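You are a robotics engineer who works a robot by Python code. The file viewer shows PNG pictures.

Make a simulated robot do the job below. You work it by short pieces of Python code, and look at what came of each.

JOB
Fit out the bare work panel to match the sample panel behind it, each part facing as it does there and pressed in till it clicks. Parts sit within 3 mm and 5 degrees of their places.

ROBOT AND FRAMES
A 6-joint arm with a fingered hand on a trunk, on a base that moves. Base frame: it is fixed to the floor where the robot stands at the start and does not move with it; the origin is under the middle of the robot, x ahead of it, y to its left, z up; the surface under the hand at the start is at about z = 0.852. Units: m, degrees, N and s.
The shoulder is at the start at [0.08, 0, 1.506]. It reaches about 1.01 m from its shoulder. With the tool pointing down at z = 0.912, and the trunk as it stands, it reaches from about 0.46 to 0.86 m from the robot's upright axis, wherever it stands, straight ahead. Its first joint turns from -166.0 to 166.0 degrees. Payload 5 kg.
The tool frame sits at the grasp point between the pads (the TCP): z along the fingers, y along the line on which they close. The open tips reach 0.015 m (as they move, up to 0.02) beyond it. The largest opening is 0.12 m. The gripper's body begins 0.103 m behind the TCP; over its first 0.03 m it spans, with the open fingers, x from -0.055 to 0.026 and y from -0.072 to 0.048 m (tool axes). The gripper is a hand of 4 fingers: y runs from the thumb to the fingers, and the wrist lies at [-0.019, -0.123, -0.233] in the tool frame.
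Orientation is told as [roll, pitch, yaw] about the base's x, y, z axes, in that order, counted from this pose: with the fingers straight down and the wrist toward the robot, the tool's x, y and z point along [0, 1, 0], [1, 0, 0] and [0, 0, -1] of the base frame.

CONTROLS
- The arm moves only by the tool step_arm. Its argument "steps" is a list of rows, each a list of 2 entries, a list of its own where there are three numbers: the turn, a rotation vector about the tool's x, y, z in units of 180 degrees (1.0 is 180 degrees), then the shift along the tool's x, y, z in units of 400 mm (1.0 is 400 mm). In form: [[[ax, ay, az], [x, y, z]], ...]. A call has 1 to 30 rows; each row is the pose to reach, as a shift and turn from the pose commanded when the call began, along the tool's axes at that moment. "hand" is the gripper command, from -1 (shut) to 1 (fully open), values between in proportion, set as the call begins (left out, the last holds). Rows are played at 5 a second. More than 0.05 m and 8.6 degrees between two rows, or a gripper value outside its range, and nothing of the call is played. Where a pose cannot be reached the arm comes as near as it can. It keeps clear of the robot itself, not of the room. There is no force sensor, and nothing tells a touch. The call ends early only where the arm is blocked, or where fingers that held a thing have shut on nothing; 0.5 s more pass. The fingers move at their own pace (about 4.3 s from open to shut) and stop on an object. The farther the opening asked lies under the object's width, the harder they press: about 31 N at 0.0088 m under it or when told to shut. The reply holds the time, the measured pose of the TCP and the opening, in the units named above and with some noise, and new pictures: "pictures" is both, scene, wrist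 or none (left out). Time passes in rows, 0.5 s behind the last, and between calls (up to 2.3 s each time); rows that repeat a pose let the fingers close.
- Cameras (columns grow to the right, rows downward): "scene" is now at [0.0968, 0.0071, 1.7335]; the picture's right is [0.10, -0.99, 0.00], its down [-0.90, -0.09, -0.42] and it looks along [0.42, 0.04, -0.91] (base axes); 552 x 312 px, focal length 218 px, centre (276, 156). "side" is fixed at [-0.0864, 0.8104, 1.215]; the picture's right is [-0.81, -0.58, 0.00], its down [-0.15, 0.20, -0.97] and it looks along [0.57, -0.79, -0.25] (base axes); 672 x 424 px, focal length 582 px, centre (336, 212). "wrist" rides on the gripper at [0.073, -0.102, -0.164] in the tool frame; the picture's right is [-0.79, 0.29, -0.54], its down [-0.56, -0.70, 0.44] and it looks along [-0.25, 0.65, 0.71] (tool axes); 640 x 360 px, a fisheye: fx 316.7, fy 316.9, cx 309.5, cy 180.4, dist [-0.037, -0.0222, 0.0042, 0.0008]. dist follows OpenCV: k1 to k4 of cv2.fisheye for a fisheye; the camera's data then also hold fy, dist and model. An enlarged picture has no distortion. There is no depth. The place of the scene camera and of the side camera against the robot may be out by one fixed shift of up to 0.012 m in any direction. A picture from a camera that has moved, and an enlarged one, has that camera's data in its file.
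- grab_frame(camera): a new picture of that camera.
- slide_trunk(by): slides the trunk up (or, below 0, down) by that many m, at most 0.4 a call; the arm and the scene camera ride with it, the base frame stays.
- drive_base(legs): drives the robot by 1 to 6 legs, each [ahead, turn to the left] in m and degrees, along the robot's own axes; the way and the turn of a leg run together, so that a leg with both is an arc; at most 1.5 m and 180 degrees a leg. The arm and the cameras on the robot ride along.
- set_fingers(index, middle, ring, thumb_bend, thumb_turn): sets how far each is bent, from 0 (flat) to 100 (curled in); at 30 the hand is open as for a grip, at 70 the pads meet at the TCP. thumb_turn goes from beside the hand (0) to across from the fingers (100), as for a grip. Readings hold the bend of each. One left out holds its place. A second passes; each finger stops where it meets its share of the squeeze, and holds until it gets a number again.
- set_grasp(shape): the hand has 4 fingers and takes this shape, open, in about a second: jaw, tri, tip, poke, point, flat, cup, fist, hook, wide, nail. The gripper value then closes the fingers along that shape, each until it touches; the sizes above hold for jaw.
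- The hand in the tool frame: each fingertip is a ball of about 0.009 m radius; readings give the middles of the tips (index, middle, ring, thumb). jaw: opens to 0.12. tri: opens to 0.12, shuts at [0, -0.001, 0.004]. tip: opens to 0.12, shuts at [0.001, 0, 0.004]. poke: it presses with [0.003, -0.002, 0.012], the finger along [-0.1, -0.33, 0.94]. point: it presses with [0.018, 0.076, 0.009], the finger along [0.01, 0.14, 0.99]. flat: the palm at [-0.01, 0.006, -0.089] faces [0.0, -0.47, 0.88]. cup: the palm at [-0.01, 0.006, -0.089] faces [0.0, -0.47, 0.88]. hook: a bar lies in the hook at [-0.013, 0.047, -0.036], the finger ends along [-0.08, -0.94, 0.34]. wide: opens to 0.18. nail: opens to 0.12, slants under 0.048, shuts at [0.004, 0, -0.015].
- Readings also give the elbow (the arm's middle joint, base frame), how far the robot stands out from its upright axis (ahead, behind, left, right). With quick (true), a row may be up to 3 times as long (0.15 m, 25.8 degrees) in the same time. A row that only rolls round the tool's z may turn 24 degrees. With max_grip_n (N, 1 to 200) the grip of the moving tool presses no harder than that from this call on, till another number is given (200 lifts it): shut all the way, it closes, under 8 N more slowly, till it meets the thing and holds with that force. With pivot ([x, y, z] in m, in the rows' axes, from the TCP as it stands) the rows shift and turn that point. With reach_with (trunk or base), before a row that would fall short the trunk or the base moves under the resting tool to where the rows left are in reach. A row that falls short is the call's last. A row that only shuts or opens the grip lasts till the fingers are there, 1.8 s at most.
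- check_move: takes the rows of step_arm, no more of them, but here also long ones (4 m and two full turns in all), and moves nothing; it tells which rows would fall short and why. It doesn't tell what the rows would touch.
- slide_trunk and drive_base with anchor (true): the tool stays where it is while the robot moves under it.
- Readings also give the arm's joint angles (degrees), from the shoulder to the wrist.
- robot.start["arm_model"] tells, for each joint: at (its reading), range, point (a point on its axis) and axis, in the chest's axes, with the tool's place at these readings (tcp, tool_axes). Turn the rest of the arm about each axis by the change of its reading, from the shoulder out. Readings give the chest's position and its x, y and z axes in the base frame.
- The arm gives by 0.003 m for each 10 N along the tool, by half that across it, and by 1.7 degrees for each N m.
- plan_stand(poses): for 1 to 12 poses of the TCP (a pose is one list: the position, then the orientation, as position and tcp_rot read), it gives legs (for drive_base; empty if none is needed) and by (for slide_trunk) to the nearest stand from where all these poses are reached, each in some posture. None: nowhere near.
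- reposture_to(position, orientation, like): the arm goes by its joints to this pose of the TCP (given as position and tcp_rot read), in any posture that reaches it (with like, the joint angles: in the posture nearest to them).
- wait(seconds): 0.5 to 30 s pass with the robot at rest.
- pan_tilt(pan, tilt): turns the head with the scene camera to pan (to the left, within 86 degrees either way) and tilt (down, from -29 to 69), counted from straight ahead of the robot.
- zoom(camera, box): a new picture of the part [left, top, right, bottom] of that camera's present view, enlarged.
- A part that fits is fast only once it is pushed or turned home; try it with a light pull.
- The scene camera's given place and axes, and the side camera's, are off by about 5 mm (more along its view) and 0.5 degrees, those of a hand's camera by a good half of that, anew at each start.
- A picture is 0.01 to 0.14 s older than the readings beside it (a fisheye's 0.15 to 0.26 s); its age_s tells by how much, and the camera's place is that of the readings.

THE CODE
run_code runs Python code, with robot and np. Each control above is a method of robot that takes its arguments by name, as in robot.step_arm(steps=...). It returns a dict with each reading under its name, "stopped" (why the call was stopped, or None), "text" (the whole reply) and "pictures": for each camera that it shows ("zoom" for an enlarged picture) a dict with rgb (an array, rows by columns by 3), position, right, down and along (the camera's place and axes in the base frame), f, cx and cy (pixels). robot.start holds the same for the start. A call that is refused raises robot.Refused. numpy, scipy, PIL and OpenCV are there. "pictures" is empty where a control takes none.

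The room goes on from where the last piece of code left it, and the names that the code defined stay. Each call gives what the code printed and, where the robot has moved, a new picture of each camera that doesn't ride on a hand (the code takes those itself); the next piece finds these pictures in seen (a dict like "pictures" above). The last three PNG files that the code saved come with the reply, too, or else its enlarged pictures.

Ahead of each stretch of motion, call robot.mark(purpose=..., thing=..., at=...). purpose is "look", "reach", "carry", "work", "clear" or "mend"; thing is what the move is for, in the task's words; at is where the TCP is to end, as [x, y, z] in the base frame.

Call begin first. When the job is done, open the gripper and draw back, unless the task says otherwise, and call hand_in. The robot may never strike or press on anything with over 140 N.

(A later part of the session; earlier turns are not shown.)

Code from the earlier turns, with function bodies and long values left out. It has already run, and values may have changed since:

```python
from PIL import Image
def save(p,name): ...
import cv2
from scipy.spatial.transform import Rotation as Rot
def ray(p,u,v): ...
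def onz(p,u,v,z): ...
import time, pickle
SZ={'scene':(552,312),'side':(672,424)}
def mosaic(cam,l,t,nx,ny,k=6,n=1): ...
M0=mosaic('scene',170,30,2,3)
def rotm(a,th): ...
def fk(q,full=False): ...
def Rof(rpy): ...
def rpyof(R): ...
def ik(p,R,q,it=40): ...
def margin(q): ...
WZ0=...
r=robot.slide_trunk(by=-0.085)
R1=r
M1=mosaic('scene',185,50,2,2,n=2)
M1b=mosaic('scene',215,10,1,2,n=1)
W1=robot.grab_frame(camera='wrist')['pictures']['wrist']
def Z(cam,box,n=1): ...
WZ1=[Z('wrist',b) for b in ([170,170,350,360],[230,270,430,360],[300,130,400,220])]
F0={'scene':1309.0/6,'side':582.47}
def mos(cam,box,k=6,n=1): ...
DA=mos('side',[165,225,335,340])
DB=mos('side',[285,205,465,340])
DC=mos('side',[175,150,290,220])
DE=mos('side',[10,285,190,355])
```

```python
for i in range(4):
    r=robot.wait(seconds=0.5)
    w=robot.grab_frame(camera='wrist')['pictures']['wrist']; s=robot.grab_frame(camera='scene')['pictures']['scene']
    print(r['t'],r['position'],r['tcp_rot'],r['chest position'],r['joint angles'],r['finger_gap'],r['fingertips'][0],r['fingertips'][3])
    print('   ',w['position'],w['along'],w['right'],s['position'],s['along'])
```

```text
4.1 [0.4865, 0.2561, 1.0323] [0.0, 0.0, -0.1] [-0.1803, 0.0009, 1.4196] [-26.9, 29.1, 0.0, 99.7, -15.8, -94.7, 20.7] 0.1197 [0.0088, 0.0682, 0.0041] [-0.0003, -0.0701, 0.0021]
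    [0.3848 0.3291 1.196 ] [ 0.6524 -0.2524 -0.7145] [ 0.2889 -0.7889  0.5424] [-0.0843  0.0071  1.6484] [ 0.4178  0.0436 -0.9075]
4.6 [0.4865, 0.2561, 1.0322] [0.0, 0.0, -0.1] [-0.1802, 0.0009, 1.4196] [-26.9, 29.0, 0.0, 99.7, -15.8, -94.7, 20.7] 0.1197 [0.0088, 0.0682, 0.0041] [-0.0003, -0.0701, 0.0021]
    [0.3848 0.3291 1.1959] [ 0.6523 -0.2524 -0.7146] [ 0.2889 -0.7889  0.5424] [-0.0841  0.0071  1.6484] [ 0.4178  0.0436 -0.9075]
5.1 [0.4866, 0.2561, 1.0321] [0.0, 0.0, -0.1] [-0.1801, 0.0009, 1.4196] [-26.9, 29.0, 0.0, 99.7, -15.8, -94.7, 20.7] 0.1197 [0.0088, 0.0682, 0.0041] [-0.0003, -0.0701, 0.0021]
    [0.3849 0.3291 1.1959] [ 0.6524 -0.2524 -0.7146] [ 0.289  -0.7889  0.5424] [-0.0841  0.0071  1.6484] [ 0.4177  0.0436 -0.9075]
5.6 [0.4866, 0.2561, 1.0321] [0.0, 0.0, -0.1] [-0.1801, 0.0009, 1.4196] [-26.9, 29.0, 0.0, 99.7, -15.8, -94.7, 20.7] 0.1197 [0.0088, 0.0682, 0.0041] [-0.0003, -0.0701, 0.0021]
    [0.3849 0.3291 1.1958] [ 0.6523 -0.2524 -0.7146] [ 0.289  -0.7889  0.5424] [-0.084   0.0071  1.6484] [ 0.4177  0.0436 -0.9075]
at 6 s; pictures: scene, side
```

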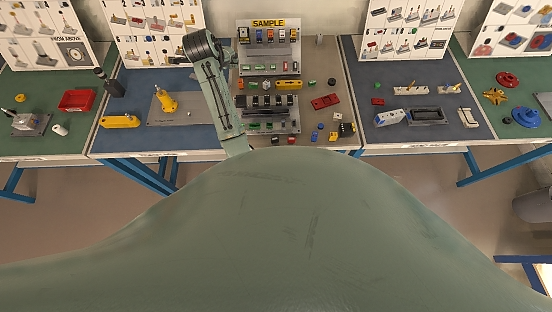

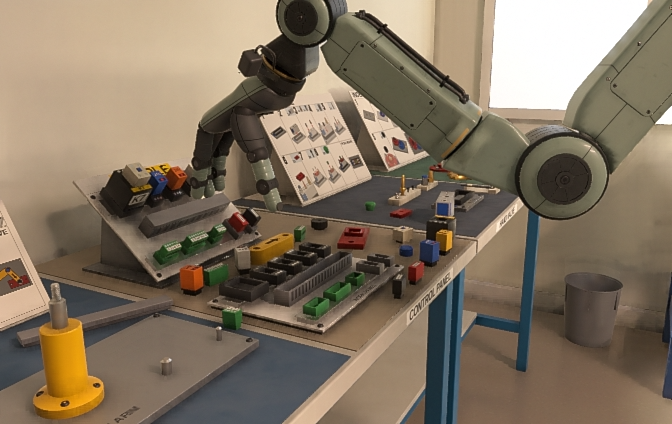

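```python
from scipy.optimize import least_squares
RL=r
CAL={'scene':np.zeros(6),'side':np.zeros(6),'wrist':np.zeros(6)}
def campose(p,cal=None,extra=None):
    c=(cal or CAL)[p['cam']]
    if '_R' not in p:
        R=np.array([p['right'],p['down'],p['along']]).T
        U,_,Vt=np.linalg.svd(R); p['_R']=U@Vt
    R=p['_R']
    if extra is None: extra=p.get('ex')
    if extra is not None: c=c+extra
    return R@Rot.from_rotvec(c[:3]).as_matrix(), np.array(p['position'])+R@c[3:]
def proj(p,X,cal=None,extra=None):
    R,o=campose(p,cal,extra); Y=(np.asarray(X,float)-o)@R
    return np.stack([p['cx']+p['f']*Y[...,0]/Y[...,2],p['cy']+p['f']*Y[...,1]/Y[...,2]],-1)
def ray(p,u,v):
    R,o=campose(p); d=R@np.array([(u-p['cx'])/p['f'],(v-p['cy'])/p['f'],1]); return o,d/np.linalg.norm(d)
def tri(obs):
    A=np.zeros((3,3));b=np.zeros(3)
    for p,(u,v) in obs:
        o,d=ray(p,u,v); M=np.eye(3)-np.outer(d,d); A+=M; b+=M@o
    return np.linalg.solve(A,b)
V=dict(M0=M0,M1=M1,M1b=M1b,DA=DA,DB=DB,DC=DC,W0=WZ0[0],W1a=WZ1[0],W1b=WZ1[1],W1c=WZ1[2])
OBS={
'M1':dict(sBL=(299.5,290),sBR=(663,278),sFR=(683,485),lo=(332,195),lw=(495,186),lb=(779,516),ly=(880.5,505),f1=(423,274),n1=(425,321),f2=(491,272),n2=(493,318),f3=(560,270),n3=(563,316),f4=(628,268),n4=(632,314),aux=(917,393),c1=(943,445),c4=(947,484),bh=(883,185),y1=(560,198),y2=(684,195),pFL=(337,141),pFR=(682,131),rh=(787,323.5)),
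'M1b':dict(pFL=(157,381),pFR=(501.5,370),pTR=(501.5,114),s1=(264,157),s2=(333.5,155),s3=(403,153),s4=(473,151)),
'M0':dict(sBR=(730,663),lw=(563,573),f1=(490,668),f2=(558,665),f3=(626,663),f4=(695,661),bh=(951,563),y1=(628,580),y2=(752,577),pFR=(750,503),pTR=(749,259),ts=(264,633),s1=(510,316),s2=(580,314),s3=(649,312),s4=(719,310)),
'DA':dict(sBL=(301,450),lo=(181,259),lw=(456,133),f1=(552,261),n1=(682,286),f2=(657,206),n2=(783,230),f3=(752,158),n3=(874,179),f4=(839,112),n4=(959,132),y1=(551,140),y2=(721,62),pFR=(552,49),ts=(505,682),g1=(367,512),g4=(420,519.5)),
'DB':dict(sFR=(673,359),lb=(892,227),ly=(944,168),aux=(708,137),c1=(874,96),c4=(962,106),bh=(205,91),rh=(397,220)),
'W0':dict(sBL=(370,417),lo=(440,345),lw=(552,374),f1=(476,456),n1=(458,526),f2=(525,464),n2=(511,532),f3=(570,472),n3=(561,537),f4=(611,479),n4=(606,541),ts=(299,340),y1=(584,380)),
'W1a':dict(sBL=(315,226),lo=(441,106),ts=(174,66),g1=(160,314),g4=(145,358)),
'W1b':dict(sBL=(71,100),n3=(441,357),f4=(520,292),n4=(521,388)),
}
TIPS={'DC':{0:(131,255),1:(205,246),2:(266,211),3:(584,324)},'W1c':{0:(129,311),1:(263,410)},'M1':{1:(274,100),2:(306.5,98)},'M0':{1:(365.5,221),2:(397,219)}}
def tipsW(r):
    R=Rof(r['tcp_rot']); return np.array(r['position'])+np.array(r['fingertips'])@R.T
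tw={'M0':tipsW(robot.start)}
for k in ('DC','W1c','M1'): tw[k]=(tipsW(R1)+tipsW(RL))/2
names=sorted({n for o in OBS.values() for n in o})
X0={n:tri([(V[k],o[n]) for k,o in OBS.items() if n in o]) for n in names}
def res(x):
    cal={'scene':x[0:6],'side':x[6:12],'wrist':x[12:18]}
    ex={'W0':x[18:24],'W1a':x[24:30],'W1b':x[24:30],'W1c':x[24:30]}
    X=dict(zip(names,x[30:].reshape(-1,3)))
    out=[]
    for k,o in OBS.items():
        out.append(((proj(V[k],[X[n] for n in o],cal,ex.get(k))-np.array(list(o.values())))/(1.0 if k[0]=='D' else 0.6)).ravel())
    for k,o in TIPS.items():
        out.append(((proj(V[k],tw[k][list(o)],cal,ex.get(k))-np.array(list(o.values())))/(1.5 if k[0]=='M' else 4)).ravel())
    out+= [x[0:3]/0.009,x[3:6]/0.009,x[6:9]/0.009,x[9:12]/0.009,x[12:15]/0.005,x[15:18]/0.003,x[18:21]/0.0015,x[21:24]/0.0007,x[24:27]/0.0015,x[27:30]/0.0007]
    zs=np.array([X[n][2] for n in ('f1','f2','f3','f4','n1','n2','n3','n4')]); out.append((zs-zs.mean())/0.0002)
    zs=np.array([X[n][2] for n in ('lo','lw','lb','ly')]); out.append((zs-zs.mean())/0.0002)
    return np.concatenate(out)
x=np.r_[np.zeros(30),np.concatenate([X0[n] for n in names])]
s=least_squares(res,x,x_scale=0.001,loss='soft_l1')
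print(s.x[:30].reshape(-1,6)*1000, np.sqrt(np.mean(s.fun**2)))
CAL={'scene':s.x[0:6],'side':s.x[6:12],'wrist':s.x[12:18]}
WZ0[0]['ex']=s.x[18:24]
for p in WZ1: p['ex']=s.x[24:30]
PX=dict(zip(names,s.x[30:].reshape(-1,3)))
for n in names: print(n,PX[n],[ (k,(proj(V[k],PX[n])-o[n]).round(1).tolist()) for k,o in OBS.items() if n in o])
for k,o in TIPS.items(): print(k,(proj(V[k],tw[k][list(o)])-np.array(list(o.values()))).round(1).tolist())
```

```text
[[ 5.8498  2.2425  8.8252  1.2797  7.8148  9.541 ]
 [ 2.5336 -6.1994  3.6954  3.0201  3.8892  5.0508]
 [-1.2161 -5.7337 -4.5906  1.6816 -1.5201  2.5065]
 [-0.2956  0.0378  0.534   0.1027  0.1184  0.0845]
 [ 0.185  -0.3895 -0.9581 -0.0218 -0.198   0.0208]] 35.63779260219661
aux [ 0.4773 -0.1997  0.8808] [('M1', [-0.0, -0.0]), ('DB', [0.0, 0.0])]
bh [ 0.6794 -0.1816  0.8694] [('M1', [-0.0, -0.3]), ('M0', [-0.2, -0.2]), ('DB', [0.6, 0.4])]
c1 [ 0.4208 -0.2102  0.9019] [('M1', [0.0, 0.2]), ('DB', [-0.2, -0.1])]
c4 [ 0.3896 -0.2114  0.9031] [('M1', [0.0, 0.3]), ('DB', [-0.3, -0.2])]
f1 [0.5462 0.1572 0.8845] [('M1', [0.1, 0.4]), ('M0', [-0.2, -0.5]), ('DA', [-0.1, -0.2]), ('W0', [0.1, 0.2])]
f2 [0.5529 0.1079 0.8846] [('M1', [0.4, 0.1]), ('M0', [0.0, 0.0]), ('DA', [-1.5, 0.9]), ('W0', [0.3, 0.7])]
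f3 [0.5595 0.0583 0.8845] [('M1', [-0.1, 0.1]), ('M0', [0.5, -0.1]), ('DA', [-0.7, -0.0]), ('W0', [-0.1, 0.6])]
f4 [0.5664 0.0086 0.8846] [('M1', [0.4, -0.3]), ('M0', [0.0, -0.9]), ('DA', [-0.2, 0.3]), ('W0', [-0.3, 0.2]), ('W1b', [-0.3, 0.4])]
g1 [0.4784 0.2909 0.877 ] [('DA', [-0.7, -0.0]), ('W1a', [0.1, 0.3])]
g4 [0.4638 0.2878 0.8777] [('DA', [0.5, 0.0]), ('W1a', [-0.1, -0.3])]
lb [ 0.3602 -0.1038  0.8946] [('M1', [0.1, 0.3]), ('DB', [-0.3, 0.1])]
lo [0.6069 0.2334 0.8946] [('M1', [-0.4, -1.2]), ('DA', [0.9, 1.0]), ('W0', [0.1, -0.2]), ('W1a', [0.0, -0.0])]
lw [0.6258 0.1131 0.8945] [('M1', [-0.1, 0.2]), ('M0', [-0.9, -0.0]), ('DA', [0.8, -0.3]), ('W0', [0.6, -1.4])]
ly [ 0.3752 -0.1698  0.8945] [('M1', [-0.1, -0.2]), ('DB', [0.2, -0.2])]
n1 [0.5046 0.151  0.8844] [('M1', [-1.0, -0.3]), ('DA', [0.5, -0.6]), ('W0', [0.1, -0.0])]
n2 [0.5108 0.1021 0.8846] [('M1', [-0.2, 0.7]), ('DA', [-0.4, 0.1]), ('W0', [0.9, 0.0])]
n3 [0.5176 0.0525 0.8846] [('M1', [-0.4, 0.3]), ('DA', [0.2, -0.1]), ('W0', [-0.1, -0.4]), ('W1b', [0.3, 0.0])]
n4 [0.5243 0.0028 0.8846] [('M1', [0.4, 0.2]), ('DA', [0.2, -0.3]), ('W0', [-0.9, 0.0]), ('W1b', [-0.1, -0.2])]
pFL [0.0049 0.0342 1.5447] [('M1', [0.0, 0.0]), ('M1b', [0.0, 0.0])]
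pFR [ 0.7193 -0.0239  0.8711] [('M1', [-0.2, -0.2]), ('M1b', [0.3, 0.8]), ('M0', [0.2, 0.4]), ('DA', [-0.9, -0.6])]
pTR [ 0.8555 -0.0059  0.9892] [('M1b', [0.1, 0.0]), ('M0', [-0.1, -0.0])]
rh [ 0.5449 -0.1112  0.8618] [('M1', [0.0, 0.1]), ('DB', [-0.1, -0.0])]
s1 [0.7643 0.161  1.0089] [('M1b', [-0.1, -0.0]), ('M0', [0.1, 0.0])]
s2 [0.7705 0.1116 1.0094] [('M1b', [0.2, 0.0]), ('M0', [-0.2, -0.0])]
s3 [0.7764 0.0624 1.01  ] [('M1b', [-0.1, -0.0]), ('M0', [0.1, 0.0])]
s4 [0.7824 0.0128 1.0105] [('M1b', [-0.1, -0.0]), ('M0', [0.1, 0.0])]
sBL [0.5429 0.2524 0.8613] [('M1', [-0.4, -0.5]), ('DA', [1.5, 6.8]), ('W0', [-0.7, 0.9]), ('W1a', [0.2, -0.1]), ('W1b', [0.6, -1.5])]
sBR [ 0.5803 -0.0178  0.8601] [('M1', [-0.1, -0.0]), ('M0', [0.1, 0.0])]
sFR [ 0.3985 -0.0418  0.863 ] [('M1', [-0.1, -0.6]), ('DB', [0.4, 0.3])]
ts [0.5722 0.3369 0.8539] [('M0', [2.1, 4.9]), ('DA', [-552.4, -109.6]), ('W0', [0.7, -0.5]), ('W1a', [-2.1, 6.2])]
y1 [0.6347 0.0647 0.8779] [('M1', [0.3, -0.0]), ('M0', [-0.1, 0.2]), ('DA', [0.2, -0.4]), ('W0', [-1.3, -0.4])]
y2 [ 0.6468 -0.0288  0.8776] [('M1', [0.2, -0.0]), ('M0', [-0.3, -0.2]), ('DA', [0.2, 0.1])]
DC [[-0.1, 5.5], [-1.9, -1.8], [0.9, 1.3], [4.2, -0.7]]
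W1c [[-3.8, -1.9], [3.5, -0.5]]
M1 [[0.8, 0.8], [0.1, -0.2]]
M0 [[-0.1, 0.2], [0.1, -0.9]]
at 6 s; pictures: none, as the robot has not moved
```

```python
del OBS['DA']['ts']; del OBS['DA']['sBL']; del OBS['M1']['pFL']; del OBS['M1b']['pFL']; del OBS['DB']['sFR']; del OBS['M1']['sFR']
names=sorted({n for o in OBS.values() for n in o})
x=np.r_[s.x[:30],np.concatenate([PX[n] for n in names])]
s=least_squares(res,x,x_scale=0.001,loss='soft_l1')
print(s.x[:30].reshape(-1,6)*1000, np.sqrt(np.mean(s.fun**2)))
CAL={'scene':s.x[0:6],'side':s.x[6:12],'wrist':s.x[12:18]}
WZ0[0]['ex']=s.x[18:24]
for p in WZ1: p['ex']=s.x[24:30]
PX=dict(zip(names,s.x[30:].reshape(-1,3)))
for n in names: print(n,PX[n],end='; ')
d=PX['f1']+PX['n1']-PX['f4']-PX['n4']; print('\nyaw',np.degrees(np.arctan2(d[1],d[0]))-90,np.linalg.norm(d)/2)
def crop(p,box,k=3,name=None):
    l,t,r_,b=[int(v) for v in box]
    l=max(l,0);t=max(t,0)
    q=dict(p); q['rgb']=cv2.resize(p['rgb'][t:b,l:r_],None,fx=k,fy=k,interpolation=cv2.INTER_CUBIC)
    q['f']=p['f']*k; q['cx']=(p['cx']-l)*k; q['cy']=(p['cy']-t)*k
    for kk in ('_g','mask'): q.pop(kk,None)
    if name: save(q,name)
    return q
def height(p,top,z,v):
    X=onz(p,*top,z); zs=np.linspace(0.83,0.93,1001); P=proj(p,np.c_[np.full(1001,X[0]),np.full(1001,X[1]),zs]); return zs[np.argmin(abs(P[:,1]-v))]
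def rect(p,pts,z):
    P=np.array([onz(p,u,v,z) for u,v in pts]); e=np.roll(P,-1,0)-P
    print('  c',P.mean(0),'len',(np.linalg.norm(e,axis=1)*1000).round(1),'ang',np.degrees(np.arctan2(e[:,1],e[:,0])).round(1))
print('cont sock',tri([(DA,(516,402)),(M1,(301,334))]),tri([(DA,(323,362)),(M1,(305,269)),(WZ1[0],(353,222))]))
print('duct',tri([(DA,(745,400)),(M1,(336,391))]),tri([(DB,(404,287)),(M1,(629,378))]))
print('p8 sock',tri([(DB,(305,536)),(M1,(384,463))]),tri([(DB,(394,474)),(M1,(454,460))]))
print('fuse sock',tri([(DB,(568,372)),(M1,(578,469))]),tri([(DB,(657,306)),(M1,(669,464))]))
for n,p,pts,z in [('cs',DA,[(323,362),(438,304),(623,341),(516,402)],0.8845),('rs',DA,[(507,272),(565,246),(727,276),(675,305)],0.8845),('p6s',DB,[(106,600),(190,549),(265,566),(187,619)],0.88),('p8s',DB,[(229,519),(322,459),(394,474),(305,536)],0.88),('p4s',DB,[(360,431),(410,399),(478,412),(433,445)],0.88),('fs1',DB,[(426,346),(456,329),(596,352),(568,372)],0.8845),('fs2',DB,[(493,302),(521,286),(657,306),(631,325)],0.8845),
 ('orange',DA,[(88,264),(137,237),(224,251),(180,280)],0.8945),('p8',DA,[(227,272),(341,229),(380,238),(268,285)],0.878),('p4',DA,[(342,514),(378,490),(461,502),(427,528)],0.878),('fb',DB,[(644,449),(670,410),(727,415),(702,456)],0.886),('aux',DB,[(645,147),(706,125),(770,139),(708,162)],0.879),('cont',DB,[(849,98),(903,61),(1027,76),(981,115)],0.902)]:
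    print(n); rect(p,pts,z)
print('orange h',[height(DA,(180,280),0.8945,v) for v in (392,402,427)])
print('p4 h',[height(DA,(427,528),0.8775,v) for v in (605,632)])
print('p8 h',[height(DA,(268,285),0.8775,v) for v in (347,370)])
```

```text
[[ 2.9584  0.1886  9.2306  2.9342  5.7182  7.9868]
 [ 2.4237 -3.9919  2.8938  1.0023  3.7901  5.5234]
 [-2.1056 -5.8174 -3.3279  1.7494 -1.7123  2.1426]
 [-0.2454 -0.1772  0.2089  0.1508  0.1261 -0.024 ]
 [ 0.0676 -0.1663 -0.4789 -0.0654 -0.2144  0.1207]] 0.5656340259881206
aux [ 0.4765 -0.1996  0.881 ]; bh [ 0.6781 -0.1813  0.8696]; c1 [ 0.4202 -0.2102  0.9021]; c4 [ 0.3891 -0.2115  0.9033]; f1 [0.5456 0.1575 0.8847]; f2 [0.5522 0.1081 0.8848]; f3 [0.5588 0.0585 0.8847]; f4 [0.5657 0.0088 0.8847]; g1 [0.4782 0.2911 0.8771]; g4 [0.4636 0.2881 0.8779]; lb [ 0.3598 -0.1039  0.8948]; lo [0.6065 0.2334 0.8948]; lw [0.625  0.1133 0.8947]; ly [ 0.3747 -0.1699  0.8947]; n1 [0.504  0.1513 0.8846]; n2 [0.5102 0.1023 0.8847]; n3 [0.517  0.0527 0.8847]; n4 [0.5236 0.003  0.8847]; pFR [ 0.7181 -0.0237  0.8713]; pTR [ 0.856  -0.0058  0.9878]; rh [ 0.544  -0.111   0.8619]; s1 [0.7646 0.1613 1.0083]; s2 [0.7708 0.1117 1.0086]; s3 [0.7767 0.0625 1.0091]; s4 [0.7828 0.0128 1.0095]; sBL [0.5429 0.2523 0.8603]; sBR [ 0.5794 -0.0176  0.8601]; ts [0.5714 0.3375 0.8611]; y1 [0.6339 0.0649 0.878 ]; y2 [ 0.6458 -0.0287  0.8777]; 
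yaw 7.589482944879137 0.14981681424183133
cont sock [0.4832 0.2365 0.8852] [0.5422 0.2443 0.8844]
duct [0.4375 0.2039 0.8853] [0.4659 0.0011 0.885 ]
p8 sock [0.3842 0.1626 0.8805] [0.3908 0.1153 0.8802]
fuse sock [0.3906 0.0306 0.8825] [ 0.399  -0.0307  0.8834]
cs
  c [0.5156 0.2174 0.8845] len [46.4 58.2 45.8 58.7] ang [ -82.7 -171.8   97.8    8.8]
rs
  c [0.5241 0.1547 0.8845] len [24.2 52.4 24.7 54. ] ang [ -86.5 -171.5   97.4    7.8]
p6s
  c [0.3895 0.2016 0.88  ] len [35.6 21.1 35.5 22.2] ang [ -85.6 -174.2   96.1    6.2]
p8s
  c [0.3971 0.1401 0.88  ] len [46.6 21.2 46.7 21.8] ang [ -83.9 -174.3   96.8    5.5]
p4s
  c [0.4049 0.0807 0.88  ] len [27.8 20.6 27.5 21.6] ang [ -84.1 -173.7   98.     7.1]
fs1
  c [0.4093 0.0294 0.8845] len [16.9 42.8 18.5 43.7] ang [ -86.2 -171.6   97.     6.3]
fs2
  c [ 0.4151 -0.0139  0.8845] len [17.  42.4 18.9 43.3] ang [ -85.8 -170.1   97.5    7.4]
orange
  c [0.6133 0.2358 0.8945] len [22.3 28.2 22.9 29.7] ang [ -74.3 -167.7  109.4   11.4]
p8
  c [0.6176 0.1809 0.878 ] len [42.8 14.7 44.5 16.9] ang [ -89.3 -175.8   93.7   -1.6]
p4
  c [0.4714 0.2863 0.878 ] len [14.7 21.7 15.4 22.3] ang [ -77.5 -163.   105.    15.2]
fb
  c [0.3356 0.0606 0.886 ] len [29.8 15.1 31.  15.1] ang [ -72.7 -159.   107.5   16.4]
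aux
  c [ 0.4765 -0.1992  0.879 ] len [35.9 26.7 36.6 26.6] ang [-95.3 174.1  84.5  -7.4]
cont
  c [ 0.4074 -0.2332  0.902 ] len [54.2 43.7 54.5 45.1] ang [ -82.5 -172.    99.     7.6]
orange h [np.float64(0.8634), np.float64(0.8606), np.float64(0.8536)]
p4 h [np.float64(0.8583999999999999), np.float64(0.8516)]
p8 h [np.float64(0.8594999999999999), np.float64(0.8528)]
at 6 s; pictures: none, as the robot has not moved
```

```python
from scipy.ndimage import map_coordinates, gaussian_filter1d
# dims in mm: [du,dv,h] body, then foot [du,dv,h]; origin = centre of the top face
DIM={'relay':[28,22,31,22,16,11],'p4':[15,22,18,12,19,7],'p6':[15,32,18,12,29,7],'p8':[15,42,18,12,39,7],'fuse':[30,14,26,24,10,8],'aux':[36,26,20,24,18,7],'cont':[54,44,42,48,36,8],'cover':[26,204,8,20,196,6],
 'cs':[58,46,16],'rs':[54,25,16],'s4':[21,27,14],'s6':[21,36,14],'s8':[21,46,14],'fs':[43,18,15],'duct':[26,204,26],'panel':[202,290,3]}
DIM={k:np.array(v,float) for k,v in DIM.items()}
Y=7.6
OB={}
def add(n,t,x,y,z,yaw): OB[n]=dict(t=t,p=np.array([x,y,z,0,0,yaw],float))
add('cs','cs',0.5156,0.2174,0.8845,Y)
for i in range(4):
    c=(PX['f%d'%(i+1)]+PX['n%d'%(i+1)])/2; add('rs%d'%(i+1),'rs',c[0],c[1],0.8843,Y)
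add('s6','s6',0.3895,0.2016,0.88,Y); add('s8','s8',0.3971,0.1401,0.88,Y); add('s4','s4',0.4049,0.0807,0.88,Y)
add('fs1','fs',0.4125,0.025,0.883,Y); add('fs2','fs',0.4185,-0.019,0.883,Y)
add('duct','duct',0.4646,0.1042,0.885,Y)
add('orange','relay',0.6133,0.2358,0.8945,15); 
c=onz(M1,488.5,193,0.8945); add('white','relay',c[0],c[1],c[2],147)
c=onz(M1,780.5,506,0.8945); add('blue','relay',c[0],c[1],c[2],-7)
c=onz(M1,891.5,505.5,0.8945); add('yellow','relay',c[0],c[1],c[2],-84)
add('p8','p8',0.6176,0.1809,0.8778,181); add('p4','p4',0.4714,0.2863,0.8778,103)
c=onz(M1,764.5,188,0.8778); add('p6','p6',c[0],c[1],c[2],23)
add('black','fuse',0.3356,0.0606,0.886,-73)
c=onz(M1,639.5,531,0.886); add('red','fuse',c[0],c[1],c[2],-84)
add('aux','aux',0.4765,-0.1992,0.879,84); add('cont','cont',0.4074,-0.2332,0.902,98)
P=np.array([onz(WZ0[0],u,v,0.866) for u,v in [(195,175),(232,156),(390,310),(366,337)]]); rect(WZ0[0],[(195,175),(232,156),(390,310),(366,337)],0.866)
c=P.mean(0); add('cover','cover',c[0],c[1],0.866,-20)
def boxes(t,dim=None):
    d=(dim or DIM)[t]/1000
    B=[(np.array([-d[0]/2,-d[1]/2,-d[2]]),np.array([d[0]/2,d[1]/2,0]))]
    if len(d)>3: B.append((np.array([-d[3]/2,-d[4]/2,-d[2]-d[5]]),np.array([d[3]/2,d[4]/2,-d[2]])))
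    return B
def RT(p): return Rot.from_euler('xyz',p[3:],degrees=True).as_matrix(),p[:3]
CORN=np.array([[i,j,k] for i in (0,1) for j in (0,1) for k in (0,1)],float)
EDG=[(a,b) for a in range(8) for b in range(a+1,8) if abs(CORN[a]-CORN[b]).sum()==1]
def hidden(o,X,ob):
    h=np.zeros(len(X),bool)
    for n,O in ob.items():
        R,t=RT(O['p']); a=(o-t)@R; d=(X-t)@R-a
        d=np.where(abs(d)<1e-12,1e-12,d)
        for lo,hi in boxes(O['t']):
            t1=(lo+2e-5-a)/d; t2=(hi-2e-5-a)/d
            tn=np.minimum(t1,t2).max(1); tf=np.maximum(t1,t2).min(1)
            h|=(tn<tf)&(tn<1)&(tf>0)
    return h
def segs(p,n,ob=None,L=0.007):
    ob=ob or OB; O=ob[n]; R,t=RT(O['p']); o=campose(p)[1]; out=[]
    for bi,(lo,hi) in enumerate(boxes(O['t'])):
        for a,b in EDG:
            if bi==1 and CORN[a,2]==1 and CORN[b,2]==1: continue
            ln=np.linalg.norm((CORN[b]-CORN[a])*(hi-lo)); m=min(0.0015/ln,0.25); k=int(np.clip(round(ln/L),1,10))
            s=np.linspace(m,1-m,k+1)
            for i in range(k): out.append((bi,CORN[a]+(CORN[b]-CORN[a])*s[i],CORN[a]+(CORN[b]-CORN[a])*s[i+1],lo,hi))
    A=np.array([(lo+c*(hi-lo)) for _,c,_,lo,hi in out])@R.T+t; B=np.array([(lo+c*(hi-lo)) for _,_,c,lo,hi in out])@R.T+t
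    if ((A-o)@campose(p)[0][:,2]).min()<0.03: return []
    a=proj(p,A); b=proj(p,B); H,W=p['rgb'].shape[:2]
    ok=np.all((a>4)&(a<[W-4,H-4])&(b>4)&(b<[W-4,H-4]),1)
    if not ok.any(): return []
    ok&=~(hidden(o,A,ob)|hidden(o,B,ob))
    if 'mask' in p:
        for i in np.where(ok)[0]:
            if p['mask'][int(a[i,1]),int(a[i,0])] or p['mask'][int(b[i,1]),int(b[i,0])]: ok[i]=False
    return [(out[i][0],(out[i][1]+out[i][2])/2,a[i],b[i],np.linalg.norm(A[i]-o)) for i in np.where(ok)[0]]
def draw(p,name,names=None,k=1,box=None,ob=None,pts=None):
    q=crop(p,box if box is not None else [0,0,p['rgb'].shape[1],p['rgb'].shape[0]],k)
    im=q['rgb'].copy()
    for n in (names or (ob or OB)):
        for _,_,a,b,_ in segs(q,n,ob,0.004):
            m=(a+b)/2; a=m+(a-m)*0.6; b=m+(b-m)*0.6
            cv2.line(im,tuple(((a-0.5)*16).astype(int)),tuple(((b-0.5)*16).astype(int)),(0,255,255),1,cv2.LINE_AA,4)
    if pts is not None:
        for X,rad in pts:
            c=proj(q,X); rr=rad*q['f']/((X-campose(q)[1])@campose(q)[0][:,2])
            cv2.circle(im,tuple(((c-0.5)*16).astype(int)),int(rr*16),(255,0,255),1,cv2.LINE_AA,4)
    if name: Image.fromarray(im).save(name)
    return im
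def setmask(p,polys):
    m=np.zeros(p['rgb'].shape[:2],np.uint8)
    for P in polys: cv2.fillPoly(m,[np.array(P,np.int32)],1)
    p['mask']=m>0
draw(M1,'a.png',k=1.5,box=[270,150,1060,590]); draw(DA,'b.png'); draw(DB,'c.png');
```

```text
c [0.6314 0.3871 0.866 ] len [ 27.9 203.7  26.7 204.7] ang [ -14.5 -105.6  167.7   74.8]
at 6 s; pictures: a.png, b.png, c.png
```

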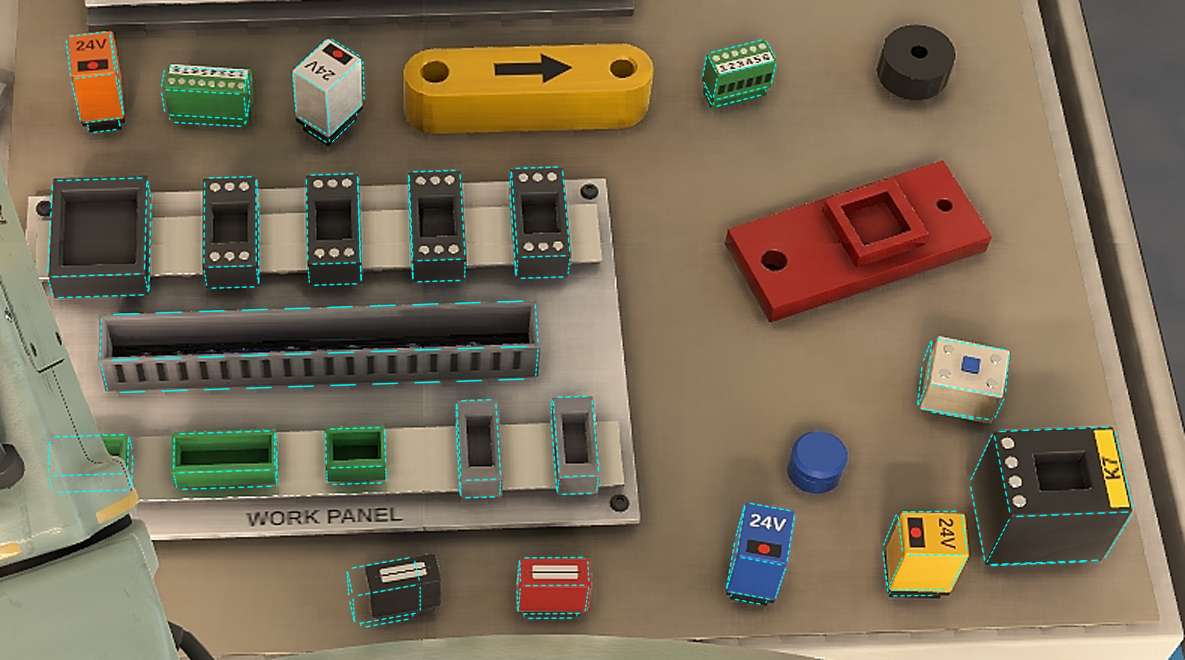

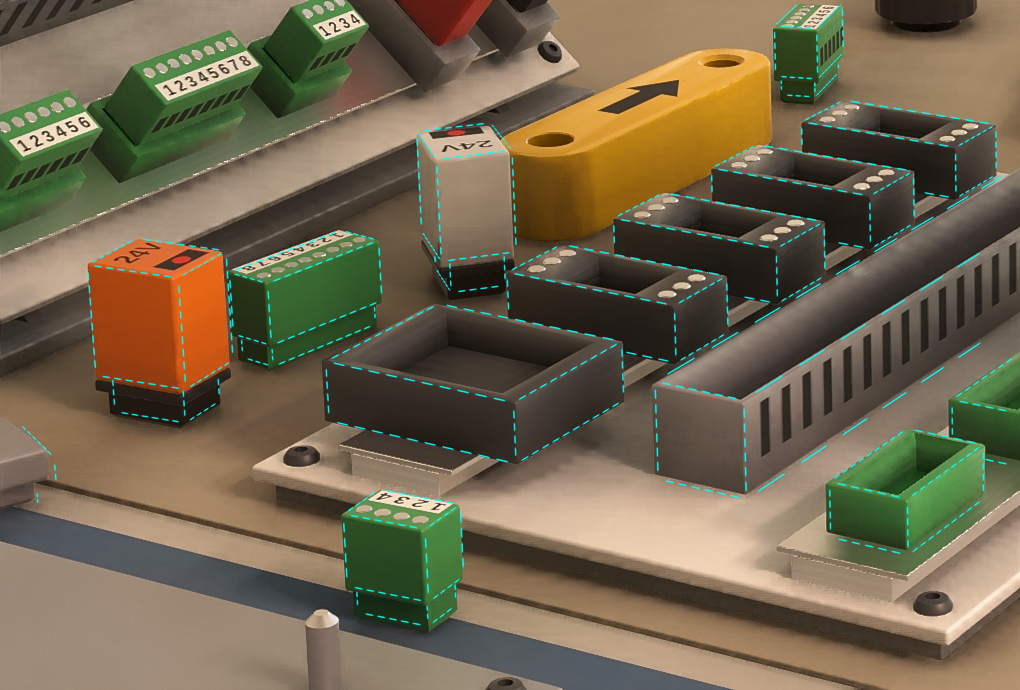

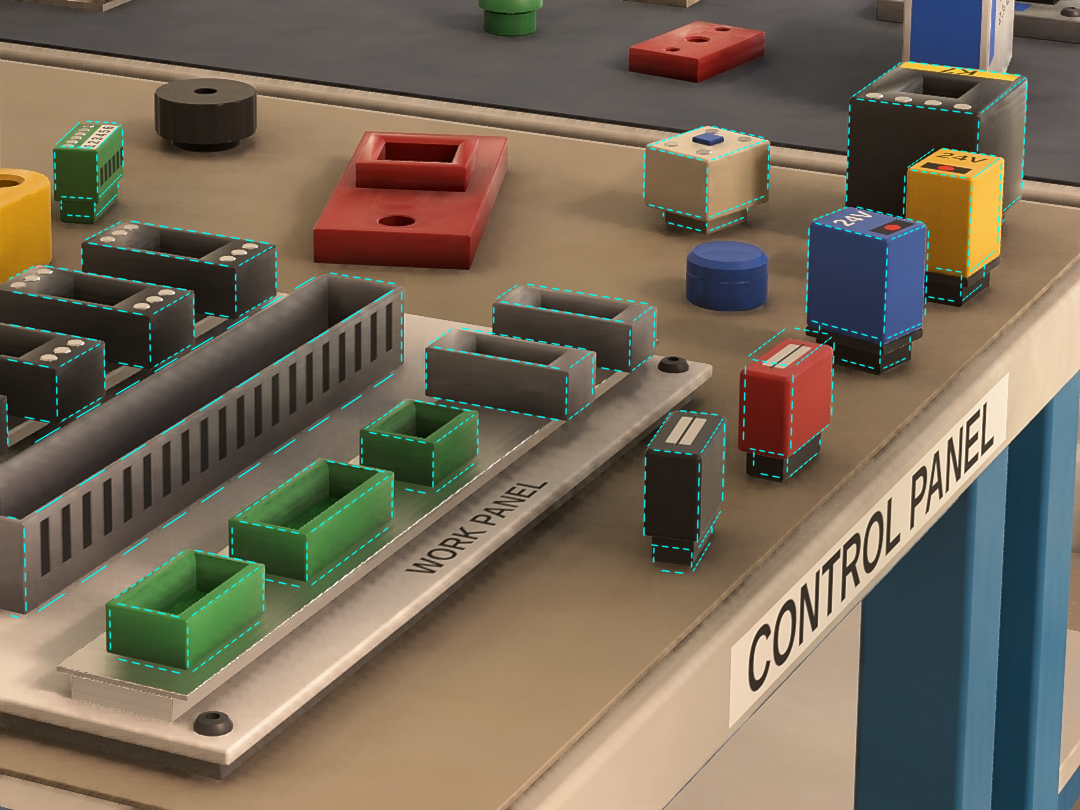

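```python
c=tri([(M1,(538.5,529.5)),(DB,(686,431))]); print(c); OB['black']['p'][:3]=c
c=tri([(M1,(639.5,531)),(DB,(786,357))]); print(c); OB['red']['p'][:3]=c
DIM['fuse'][2]=24; OB['cover']['p'][5]=-15.4; DIM['cover'][:2]=[26,204]; DIM['relay'][2]=31.5
setmask(M1,[[(0,0),(330,0),(330,120),(240,130),(365,480),(400,600),(700,565),(1060,624),(210,624),(50,80)]])
setmask(M0,[[(60,0),(420,100),(420,240),(320,240),(455,590),(485,720),(720,685),(1104,750),(1104,936),(80,936),(340,760),(130,200)]])
setmask(WZ1[0],[[(640,110),(520,290),(420,395),(350,470),(305,540),(315,620),(400,620),(520,560),(640,480)]])
setmask(WZ1[1],[[(360,0),(240,180),(170,265),(105,330),(60,420),(70,490),(160,485),(280,430),(420,330),(640,180),(640,0)]])
setmask(WZ0[0],[[(640,50),(560,110),(590,200),(495,330),(500,375),(560,360),(640,320)]])
def measure(p,n,wmm,ob=None,minc=3.0,L=0.007):
    if '_g' not in p: p['_g']=np.sqrt(p['rgb'].astype(np.float32)+10)*16
    out=[]
    for bi,c,a,b,dist in segs(p,n,ob,L):
        ln=np.linalg.norm(b-a)
        if ln<3: continue
        t=(b-a)/ln; nn=np.array([-t[1],t[0]]); ppm=p['f']/dist/1000; w=max(wmm*ppm,1.6)
        ss=np.arange(-w-2,w+2.01,0.25); al=np.linspace(0,1,int(np.clip(ln,4,24)))
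        P=a+al[:,None,None]*(b-a)+ss[None,:,None]*nn-0.5
        pr=cv2.remap(p['_g'],P[...,0].astype(np.float32),P[...,1].astype(np.float32),cv2.INTER_LINEAR,borderMode=cv2.BORDER_REPLICATE).mean(0)
        g=np.linalg.norm(gaussian_filter1d(pr,3,axis=0,order=1),axis=1)*4
        pk=[i for i in range(1,len(g)-1) if g[i]>=g[i-1] and g[i]>g[i+1] and abs(ss[i])<=w and g[i]>minc]
        if not pk: continue
        i=max(pk,key=lambda i:np.sqrt(g[i])*np.exp(-0.5*(ss[i]/(0.7*w))**2))
        s_=ss[i]+0.25*0.5*(g[i-1]-g[i+1])/(g[i-1]-2*g[i]+g[i+1])
        sig=np.hypot(0.3,0.2*ppm)*np.sqrt(1+(8/g[i])**2)
        out.append(np.r_[bi,c,(a+b)/2+s_*nn,nn,sig])
    return np.array(out).reshape(-1,9)
def mpts(m,t,pose,dim=None):
    B=np.array(boxes(t,dim)); bi=m[:,0].astype(int); R,tt=RT(pose)
    return (B[bi,0]+m[:,1:4]*(B[bi,1]-B[bi,0]))@R.T+tt
def eres(p,m,X,cal=None,ex=None): return ((proj(p,X,cal,ex)-m[:,4:6])*m[:,6:8]).sum(1)/m[:,8]
V['DE']=DE
SOCK=['cs','rs1','rs2','rs3','rs4','s6','s8','s4','fs1','fs2','duct']
onames=list(OB); tnames=sorted({O['t'] for O in OB.values()})
TZ={t:np.mean([O['p'][2] for O in OB.values() if O['t']==t]) for t in tnames}
def pack(): return np.concatenate([s.x[:30],np.concatenate([PX[n] for n in names]),np.concatenate([[OB[n]['p'][0],OB[n]['p'][1],OB[n]['p'][5]/1000] for n in onames]),np.concatenate([np.r_[TZ[t],DIM[t]/1000] for t in tnames])])
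NP_=30+3*len(names)
def unpack(x):
    o=x[NP_:NP_+3*len(onames)].reshape(-1,3); i=NP_+3*len(onames); dim={};tz={}
    for t in tnames: k=len(DIM[t]); tz[t]=x[i]; dim[t]=x[i+1:i+1+k]*1000; i+=1+k
    return {n:np.array([a[0],a[1],tz[OB[n]['t']],0,0,a[2]*1000]) for n,a in zip(onames,o)},dim,tz
VK=['M0','M1','DA','DB','DE','W0','W1a','W1b']
for wmm in (2.0,1.2,0.9):
    MS={k:{n:m for n in onames for m in [measure(V[k],n,wmm)] if len(m)} for k in VK}
    xi=pack()
    def res2(x):
        cal={'scene':x[0:6],'side':x[6:12],'wrist':x[12:18]}; ex={'W0':x[18:24],'W1a':x[24:30],'W1b':x[24:30]}
        po,dim,tz=unpack(x); out=[res(x[:NP_])]
        for k in VK:
            X=np.concatenate([mpts(m,OB[n]['t'],po[n],dim) for n,m in MS[k].items()]); m=np.concatenate(list(MS[k].values()))
            out.append(eres(V[k],m,X,cal,ex.get(k)))
        ys=np.array([po[n][5] for n in SOCK]); out.append((ys-ys.mean())/0.02)
        out.append(np.array([tz['s4']-tz['s6'],tz['s8']-tz['s6'],tz['p6']-tz['p8']])/0.00005)
        out.append((x-xi)[NP_:]/0.002)
        return np.concatenate(out)
    t0=time.time(); s=least_squares(res2,xi,x_scale=0.001,loss='soft_l1',max_nfev=6)
    po,dim,TZ=unpack(s.x); DIM.update(dim)
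    for n in onames: OB[n]['p']=po[n]
    CAL={'scene':s.x[0:6],'side':s.x[6:12],'wrist':s.x[12:18]}; WZ0[0]['ex']=s.x[18:24]
    for p in WZ1: p['ex']=s.x[24:30]
    PX=dict(zip(names,s.x[30:NP_].reshape(-1,3)))
    print(wmm,len(s.fun),np.sqrt(np.mean(s.fun**2)),time.time()-t0)
print(s.x[:30].reshape(-1,6)*1000)
for n in onames: print(n,OB[n]['p'][[0,1,2,5]],DIM[OB[n]['t']].round(1))
for k,o in TIPS.items(): print(k,(proj(V[k],tw[k][list(o)])-np.array(list(o.values()))).round(1).tolist())
draw(M1,'a.png',k=1.5,box=[270,150,1060,590]); draw(DA,'b.png'); draw(DB,'c.png');
```

```text
[0.3409 0.0525 0.8831]
[ 0.3468 -0.014   0.8827]
2.0 3280 1.6226161762083258 3.589695930480957
1.2 3277 1.0802010104429343 3.727729320526123
0.9 3237 0.9596245306996192 5.7020649909973145
[[ 1.7747  4.7311 10.0279 -1.5023  4.2357  7.3181]
 [ 5.5264 -2.1393  4.0334 -1.0053  6.6193  8.2865]
 [ 0.8612  0.8907 -1.5796 -0.181  -0.4556  1.8973]
 [-1.4393 -0.6845 -0.0352  0.2543 -0.2179 -0.3421]
 [ 1.4517  0.4088 -0.3866 -0.2481  0.1532  0.4464]]
cs [0.5163 0.2171 0.8849 7.4962] [59.3 45.7 16.2]
rs1 [0.5247 0.1546 0.8848 7.5015] [53.7 25.6 16.1]
rs2 [0.5314 0.105  0.8848 7.5004] [53.7 25.6 16.1]
rs3 [0.5379 0.0554 0.8848 7.5022] [53.7 25.6 16.1]
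rs4 [0.5445 0.0058 0.8848 7.5002] [53.7 25.6 16.1]
s6 [0.3892 0.2033 0.8807 7.5001] [21.6 37.2 12.1]
s8 [0.3976 0.1408 0.8807 7.5028] [21.4 47.4 12.2]
s4 [0.4054 0.0812 0.8807 7.5013] [21.6 27.1 12.2]
fs1 [0.4128 0.0246 0.8827 7.4997] [43.6 18.7 14.3]
fs2 [ 0.4188 -0.019   0.8827  7.501 ] [43.6 18.7 14.3]
duct [0.4649 0.1044 0.8851 7.5082] [ 26.2 205.6  24.2]
orange [ 0.6146  0.2348  0.8947 11.3216] [27.5 21.5 32.6 22.1 16.7 10.6]
white [  0.6179   0.1175   0.8947 146.4379] [27.5 21.5 32.6 22.1 16.7 10.6]
blue [ 0.3684 -0.1044  0.8947 -6.6468] [27.5 21.5 32.6 22.1 16.7 10.6]
yellow [  0.3752  -0.1785   0.8947 -86.7656] [27.5 21.5 32.6 22.1 16.7 10.6]
p8 [  0.6192   0.1797   0.8779 179.8337] [15.7 41.4 18.2 11.4 39.6  7.6]
p4 [  0.4721   0.2862   0.8774 101.4677] [15.2 22.1 18.4 12.  20.2  7.3]
p6 [ 0.6586 -0.0898  0.878  23.2971] [15.3 31.4 18.8 11.7 30.1  7.8]
black [  0.3404   0.0531   0.8827 -72.8785] [31.3 14.6 23.  29.  10.9  7.8]
red [  0.3467  -0.0136   0.8827 -84.4888] [31.3 14.6 23.  29.  10.9  7.8]
aux [ 0.4769 -0.2002  0.8795 80.4857] [33.6 27.4 21.3 23.  17.3  6.9]
cont [ 0.4077 -0.233   0.903  97.0405] [53.6 43.4 43.5 48.2 35.2  7.4]
cover [  0.632    0.3864   0.8652 -15.2971] [ 27.1 205.7   7.3  20.1 196.2   5.9]
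DC [[-1.5, 4.2], [-3.2, -2.9], [-0.3, 0.2], [6.7, -3.0]]
W1c [[-1.8, -6.7], [5.1, -5.7]]
M1 [[1.5, 1.7], [0.8, 0.7]]
M0 [[0.5, 1.1], [0.8, 0.0]]
at 6 s; pictures: a.png, b.png, c.png
```

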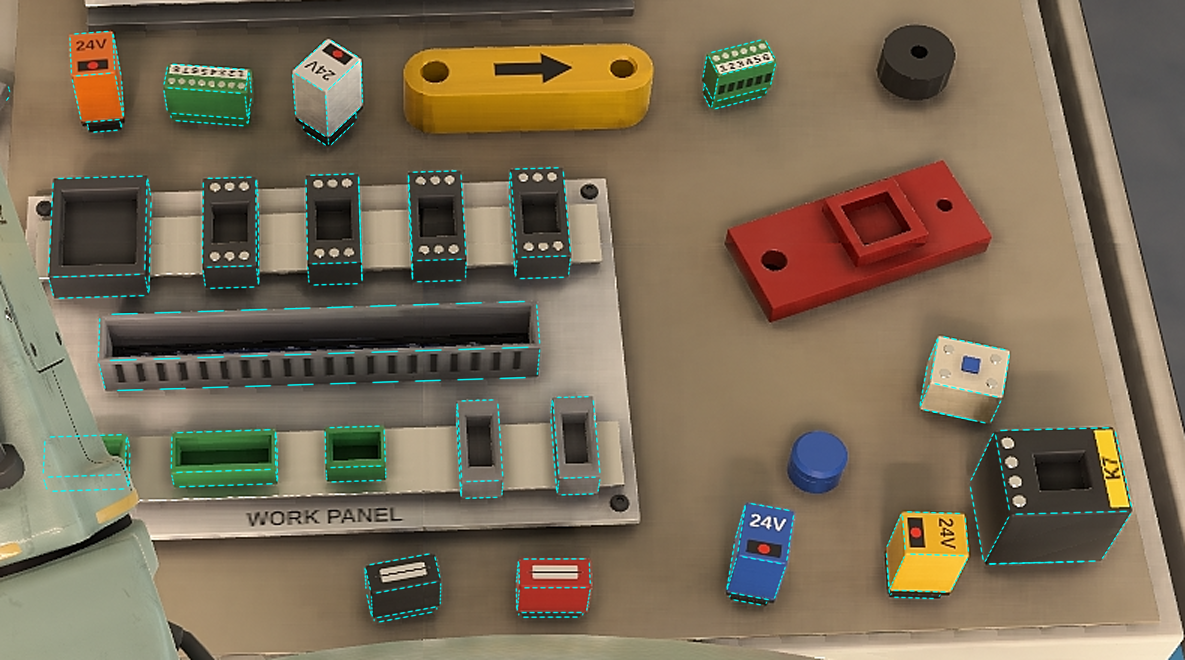

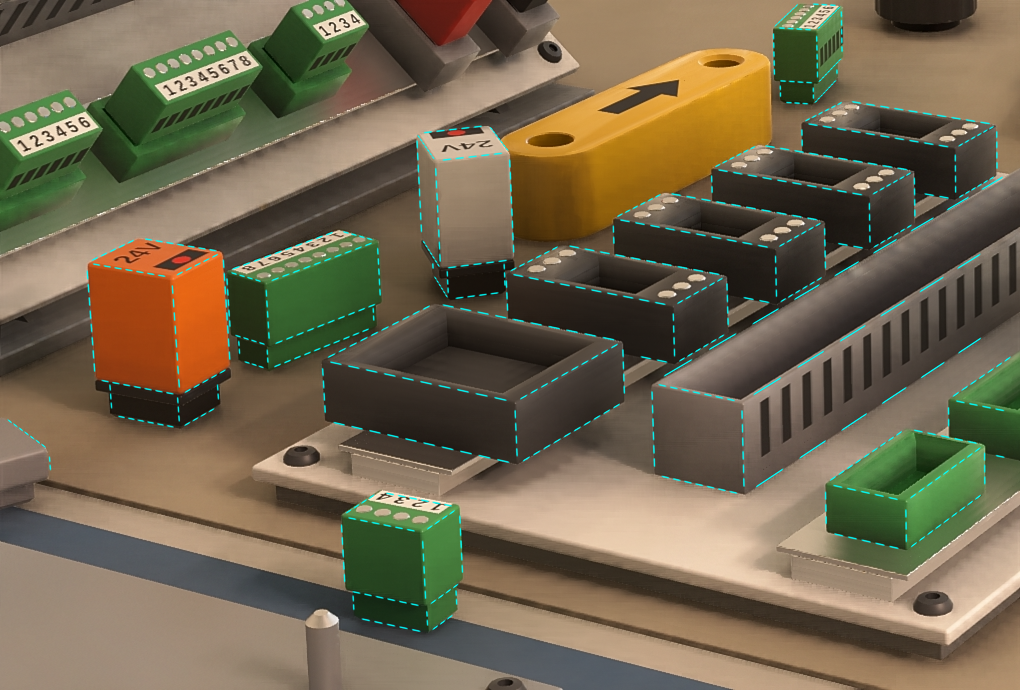

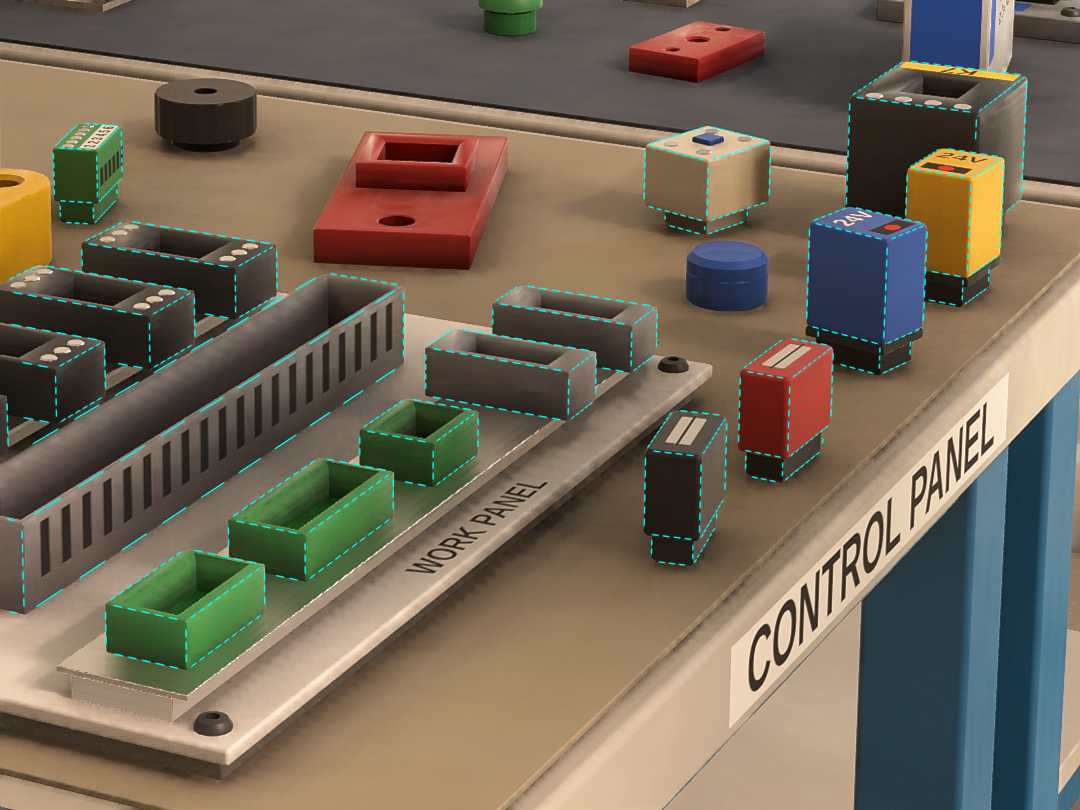

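```python
def tile(ims,name,cols=None):
    cols=cols or len(ims); rows=(len(ims)+cols-1)//cols
    h=max(i.shape[0] for i in ims); w=max(i.shape[1] for i in ims)
    out=np.zeros((h*rows,w*cols,3),np.uint8)
    for k,i in enumerate(ims): out[(k//cols)*h:(k//cols)*h+i.shape[0],(k%cols)*w:(k%cols)*w+i.shape[1]]=i
    Image.fromarray(out).save(name)
CAMS={'scene':M1,'side':DA}
def pix(cam,X):
    p=dict(robot.grab_frame(camera=cam)['pictures'][cam]); p['cam']=cam
    if cam=='wrist':
        R,o=campose(p); Yc=(np.atleast_2d(X)-o)@R
        K=np.array([[p['f'],0,p['cx']],[0,p['fy'],p['cy']],[0,0,1.]])
        return cv2.fisheye.projectPoints(Yc[None].astype(float),np.zeros(3),np.zeros(3),K,np.array(p['dist'],float))[0][0][0]
    return proj(p,X)
def look(cam,X,n=1,half=None):
    u,v=pix(cam,np.array(X,float))
    W,H={**SZ,'wrist':(640,360)}[cam]
    hw,hh=half or {'scene':(46,26),'side':(56,35.33),'wrist':(60,60)}[cam]
    u=np.clip(round(u),hw,W-hw); v=np.clip(round(v),hh,H-hh)
    return Z(cam,[u-hw,v-hh,u+hw,v+hh],n)
def around(p,X,mm,size=500):
    c=proj(p,X); r_=mm/1000*p['f']/((np.array(X)-campose(p)[1])@campose(p)[0][:,2])
    return [c[0]-r_,c[1]-r_,c[0]+r_,c[1]+r_],size/2/r_
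ims=[]
for cam,X,mm in [('side',[0.712,0.022,0.91],35),('scene',[0.712,0.022,0.91],40),('side',OB['red']['p'][:3],25),('side',OB['black']['p'][:3],25),('scene',OB['red']['p'][:3],30),('scene',OB['black']['p'][:3],30)]:
    p=look(cam,X,2); b,k=around(p,X,mm,400); ims.append(crop(p,b,k)['rgb'])
tile(ims,'a.png',3)
ims=[]
for cam,X,mm in [('side',[0.745,0.222,1.025],45),('scene',[0.745,0.222,1.025],45),('wrist',[0.745,0.222,1.025],50),('side',OB['aux']['p'][:3],30),('scene',OB['aux']['p'][:3],30),('scene',OB['cont']['p'][:3],45)]:
    p=look(cam,X,2); b,k=around(p,X,mm,400); ims.append(crop(p,b,k)['rgb'])
tile(ims,'b.png',3)
draw(DE,'c.png');
```

```text
at 6 s; pictures: a.png, b.png, c.png
```

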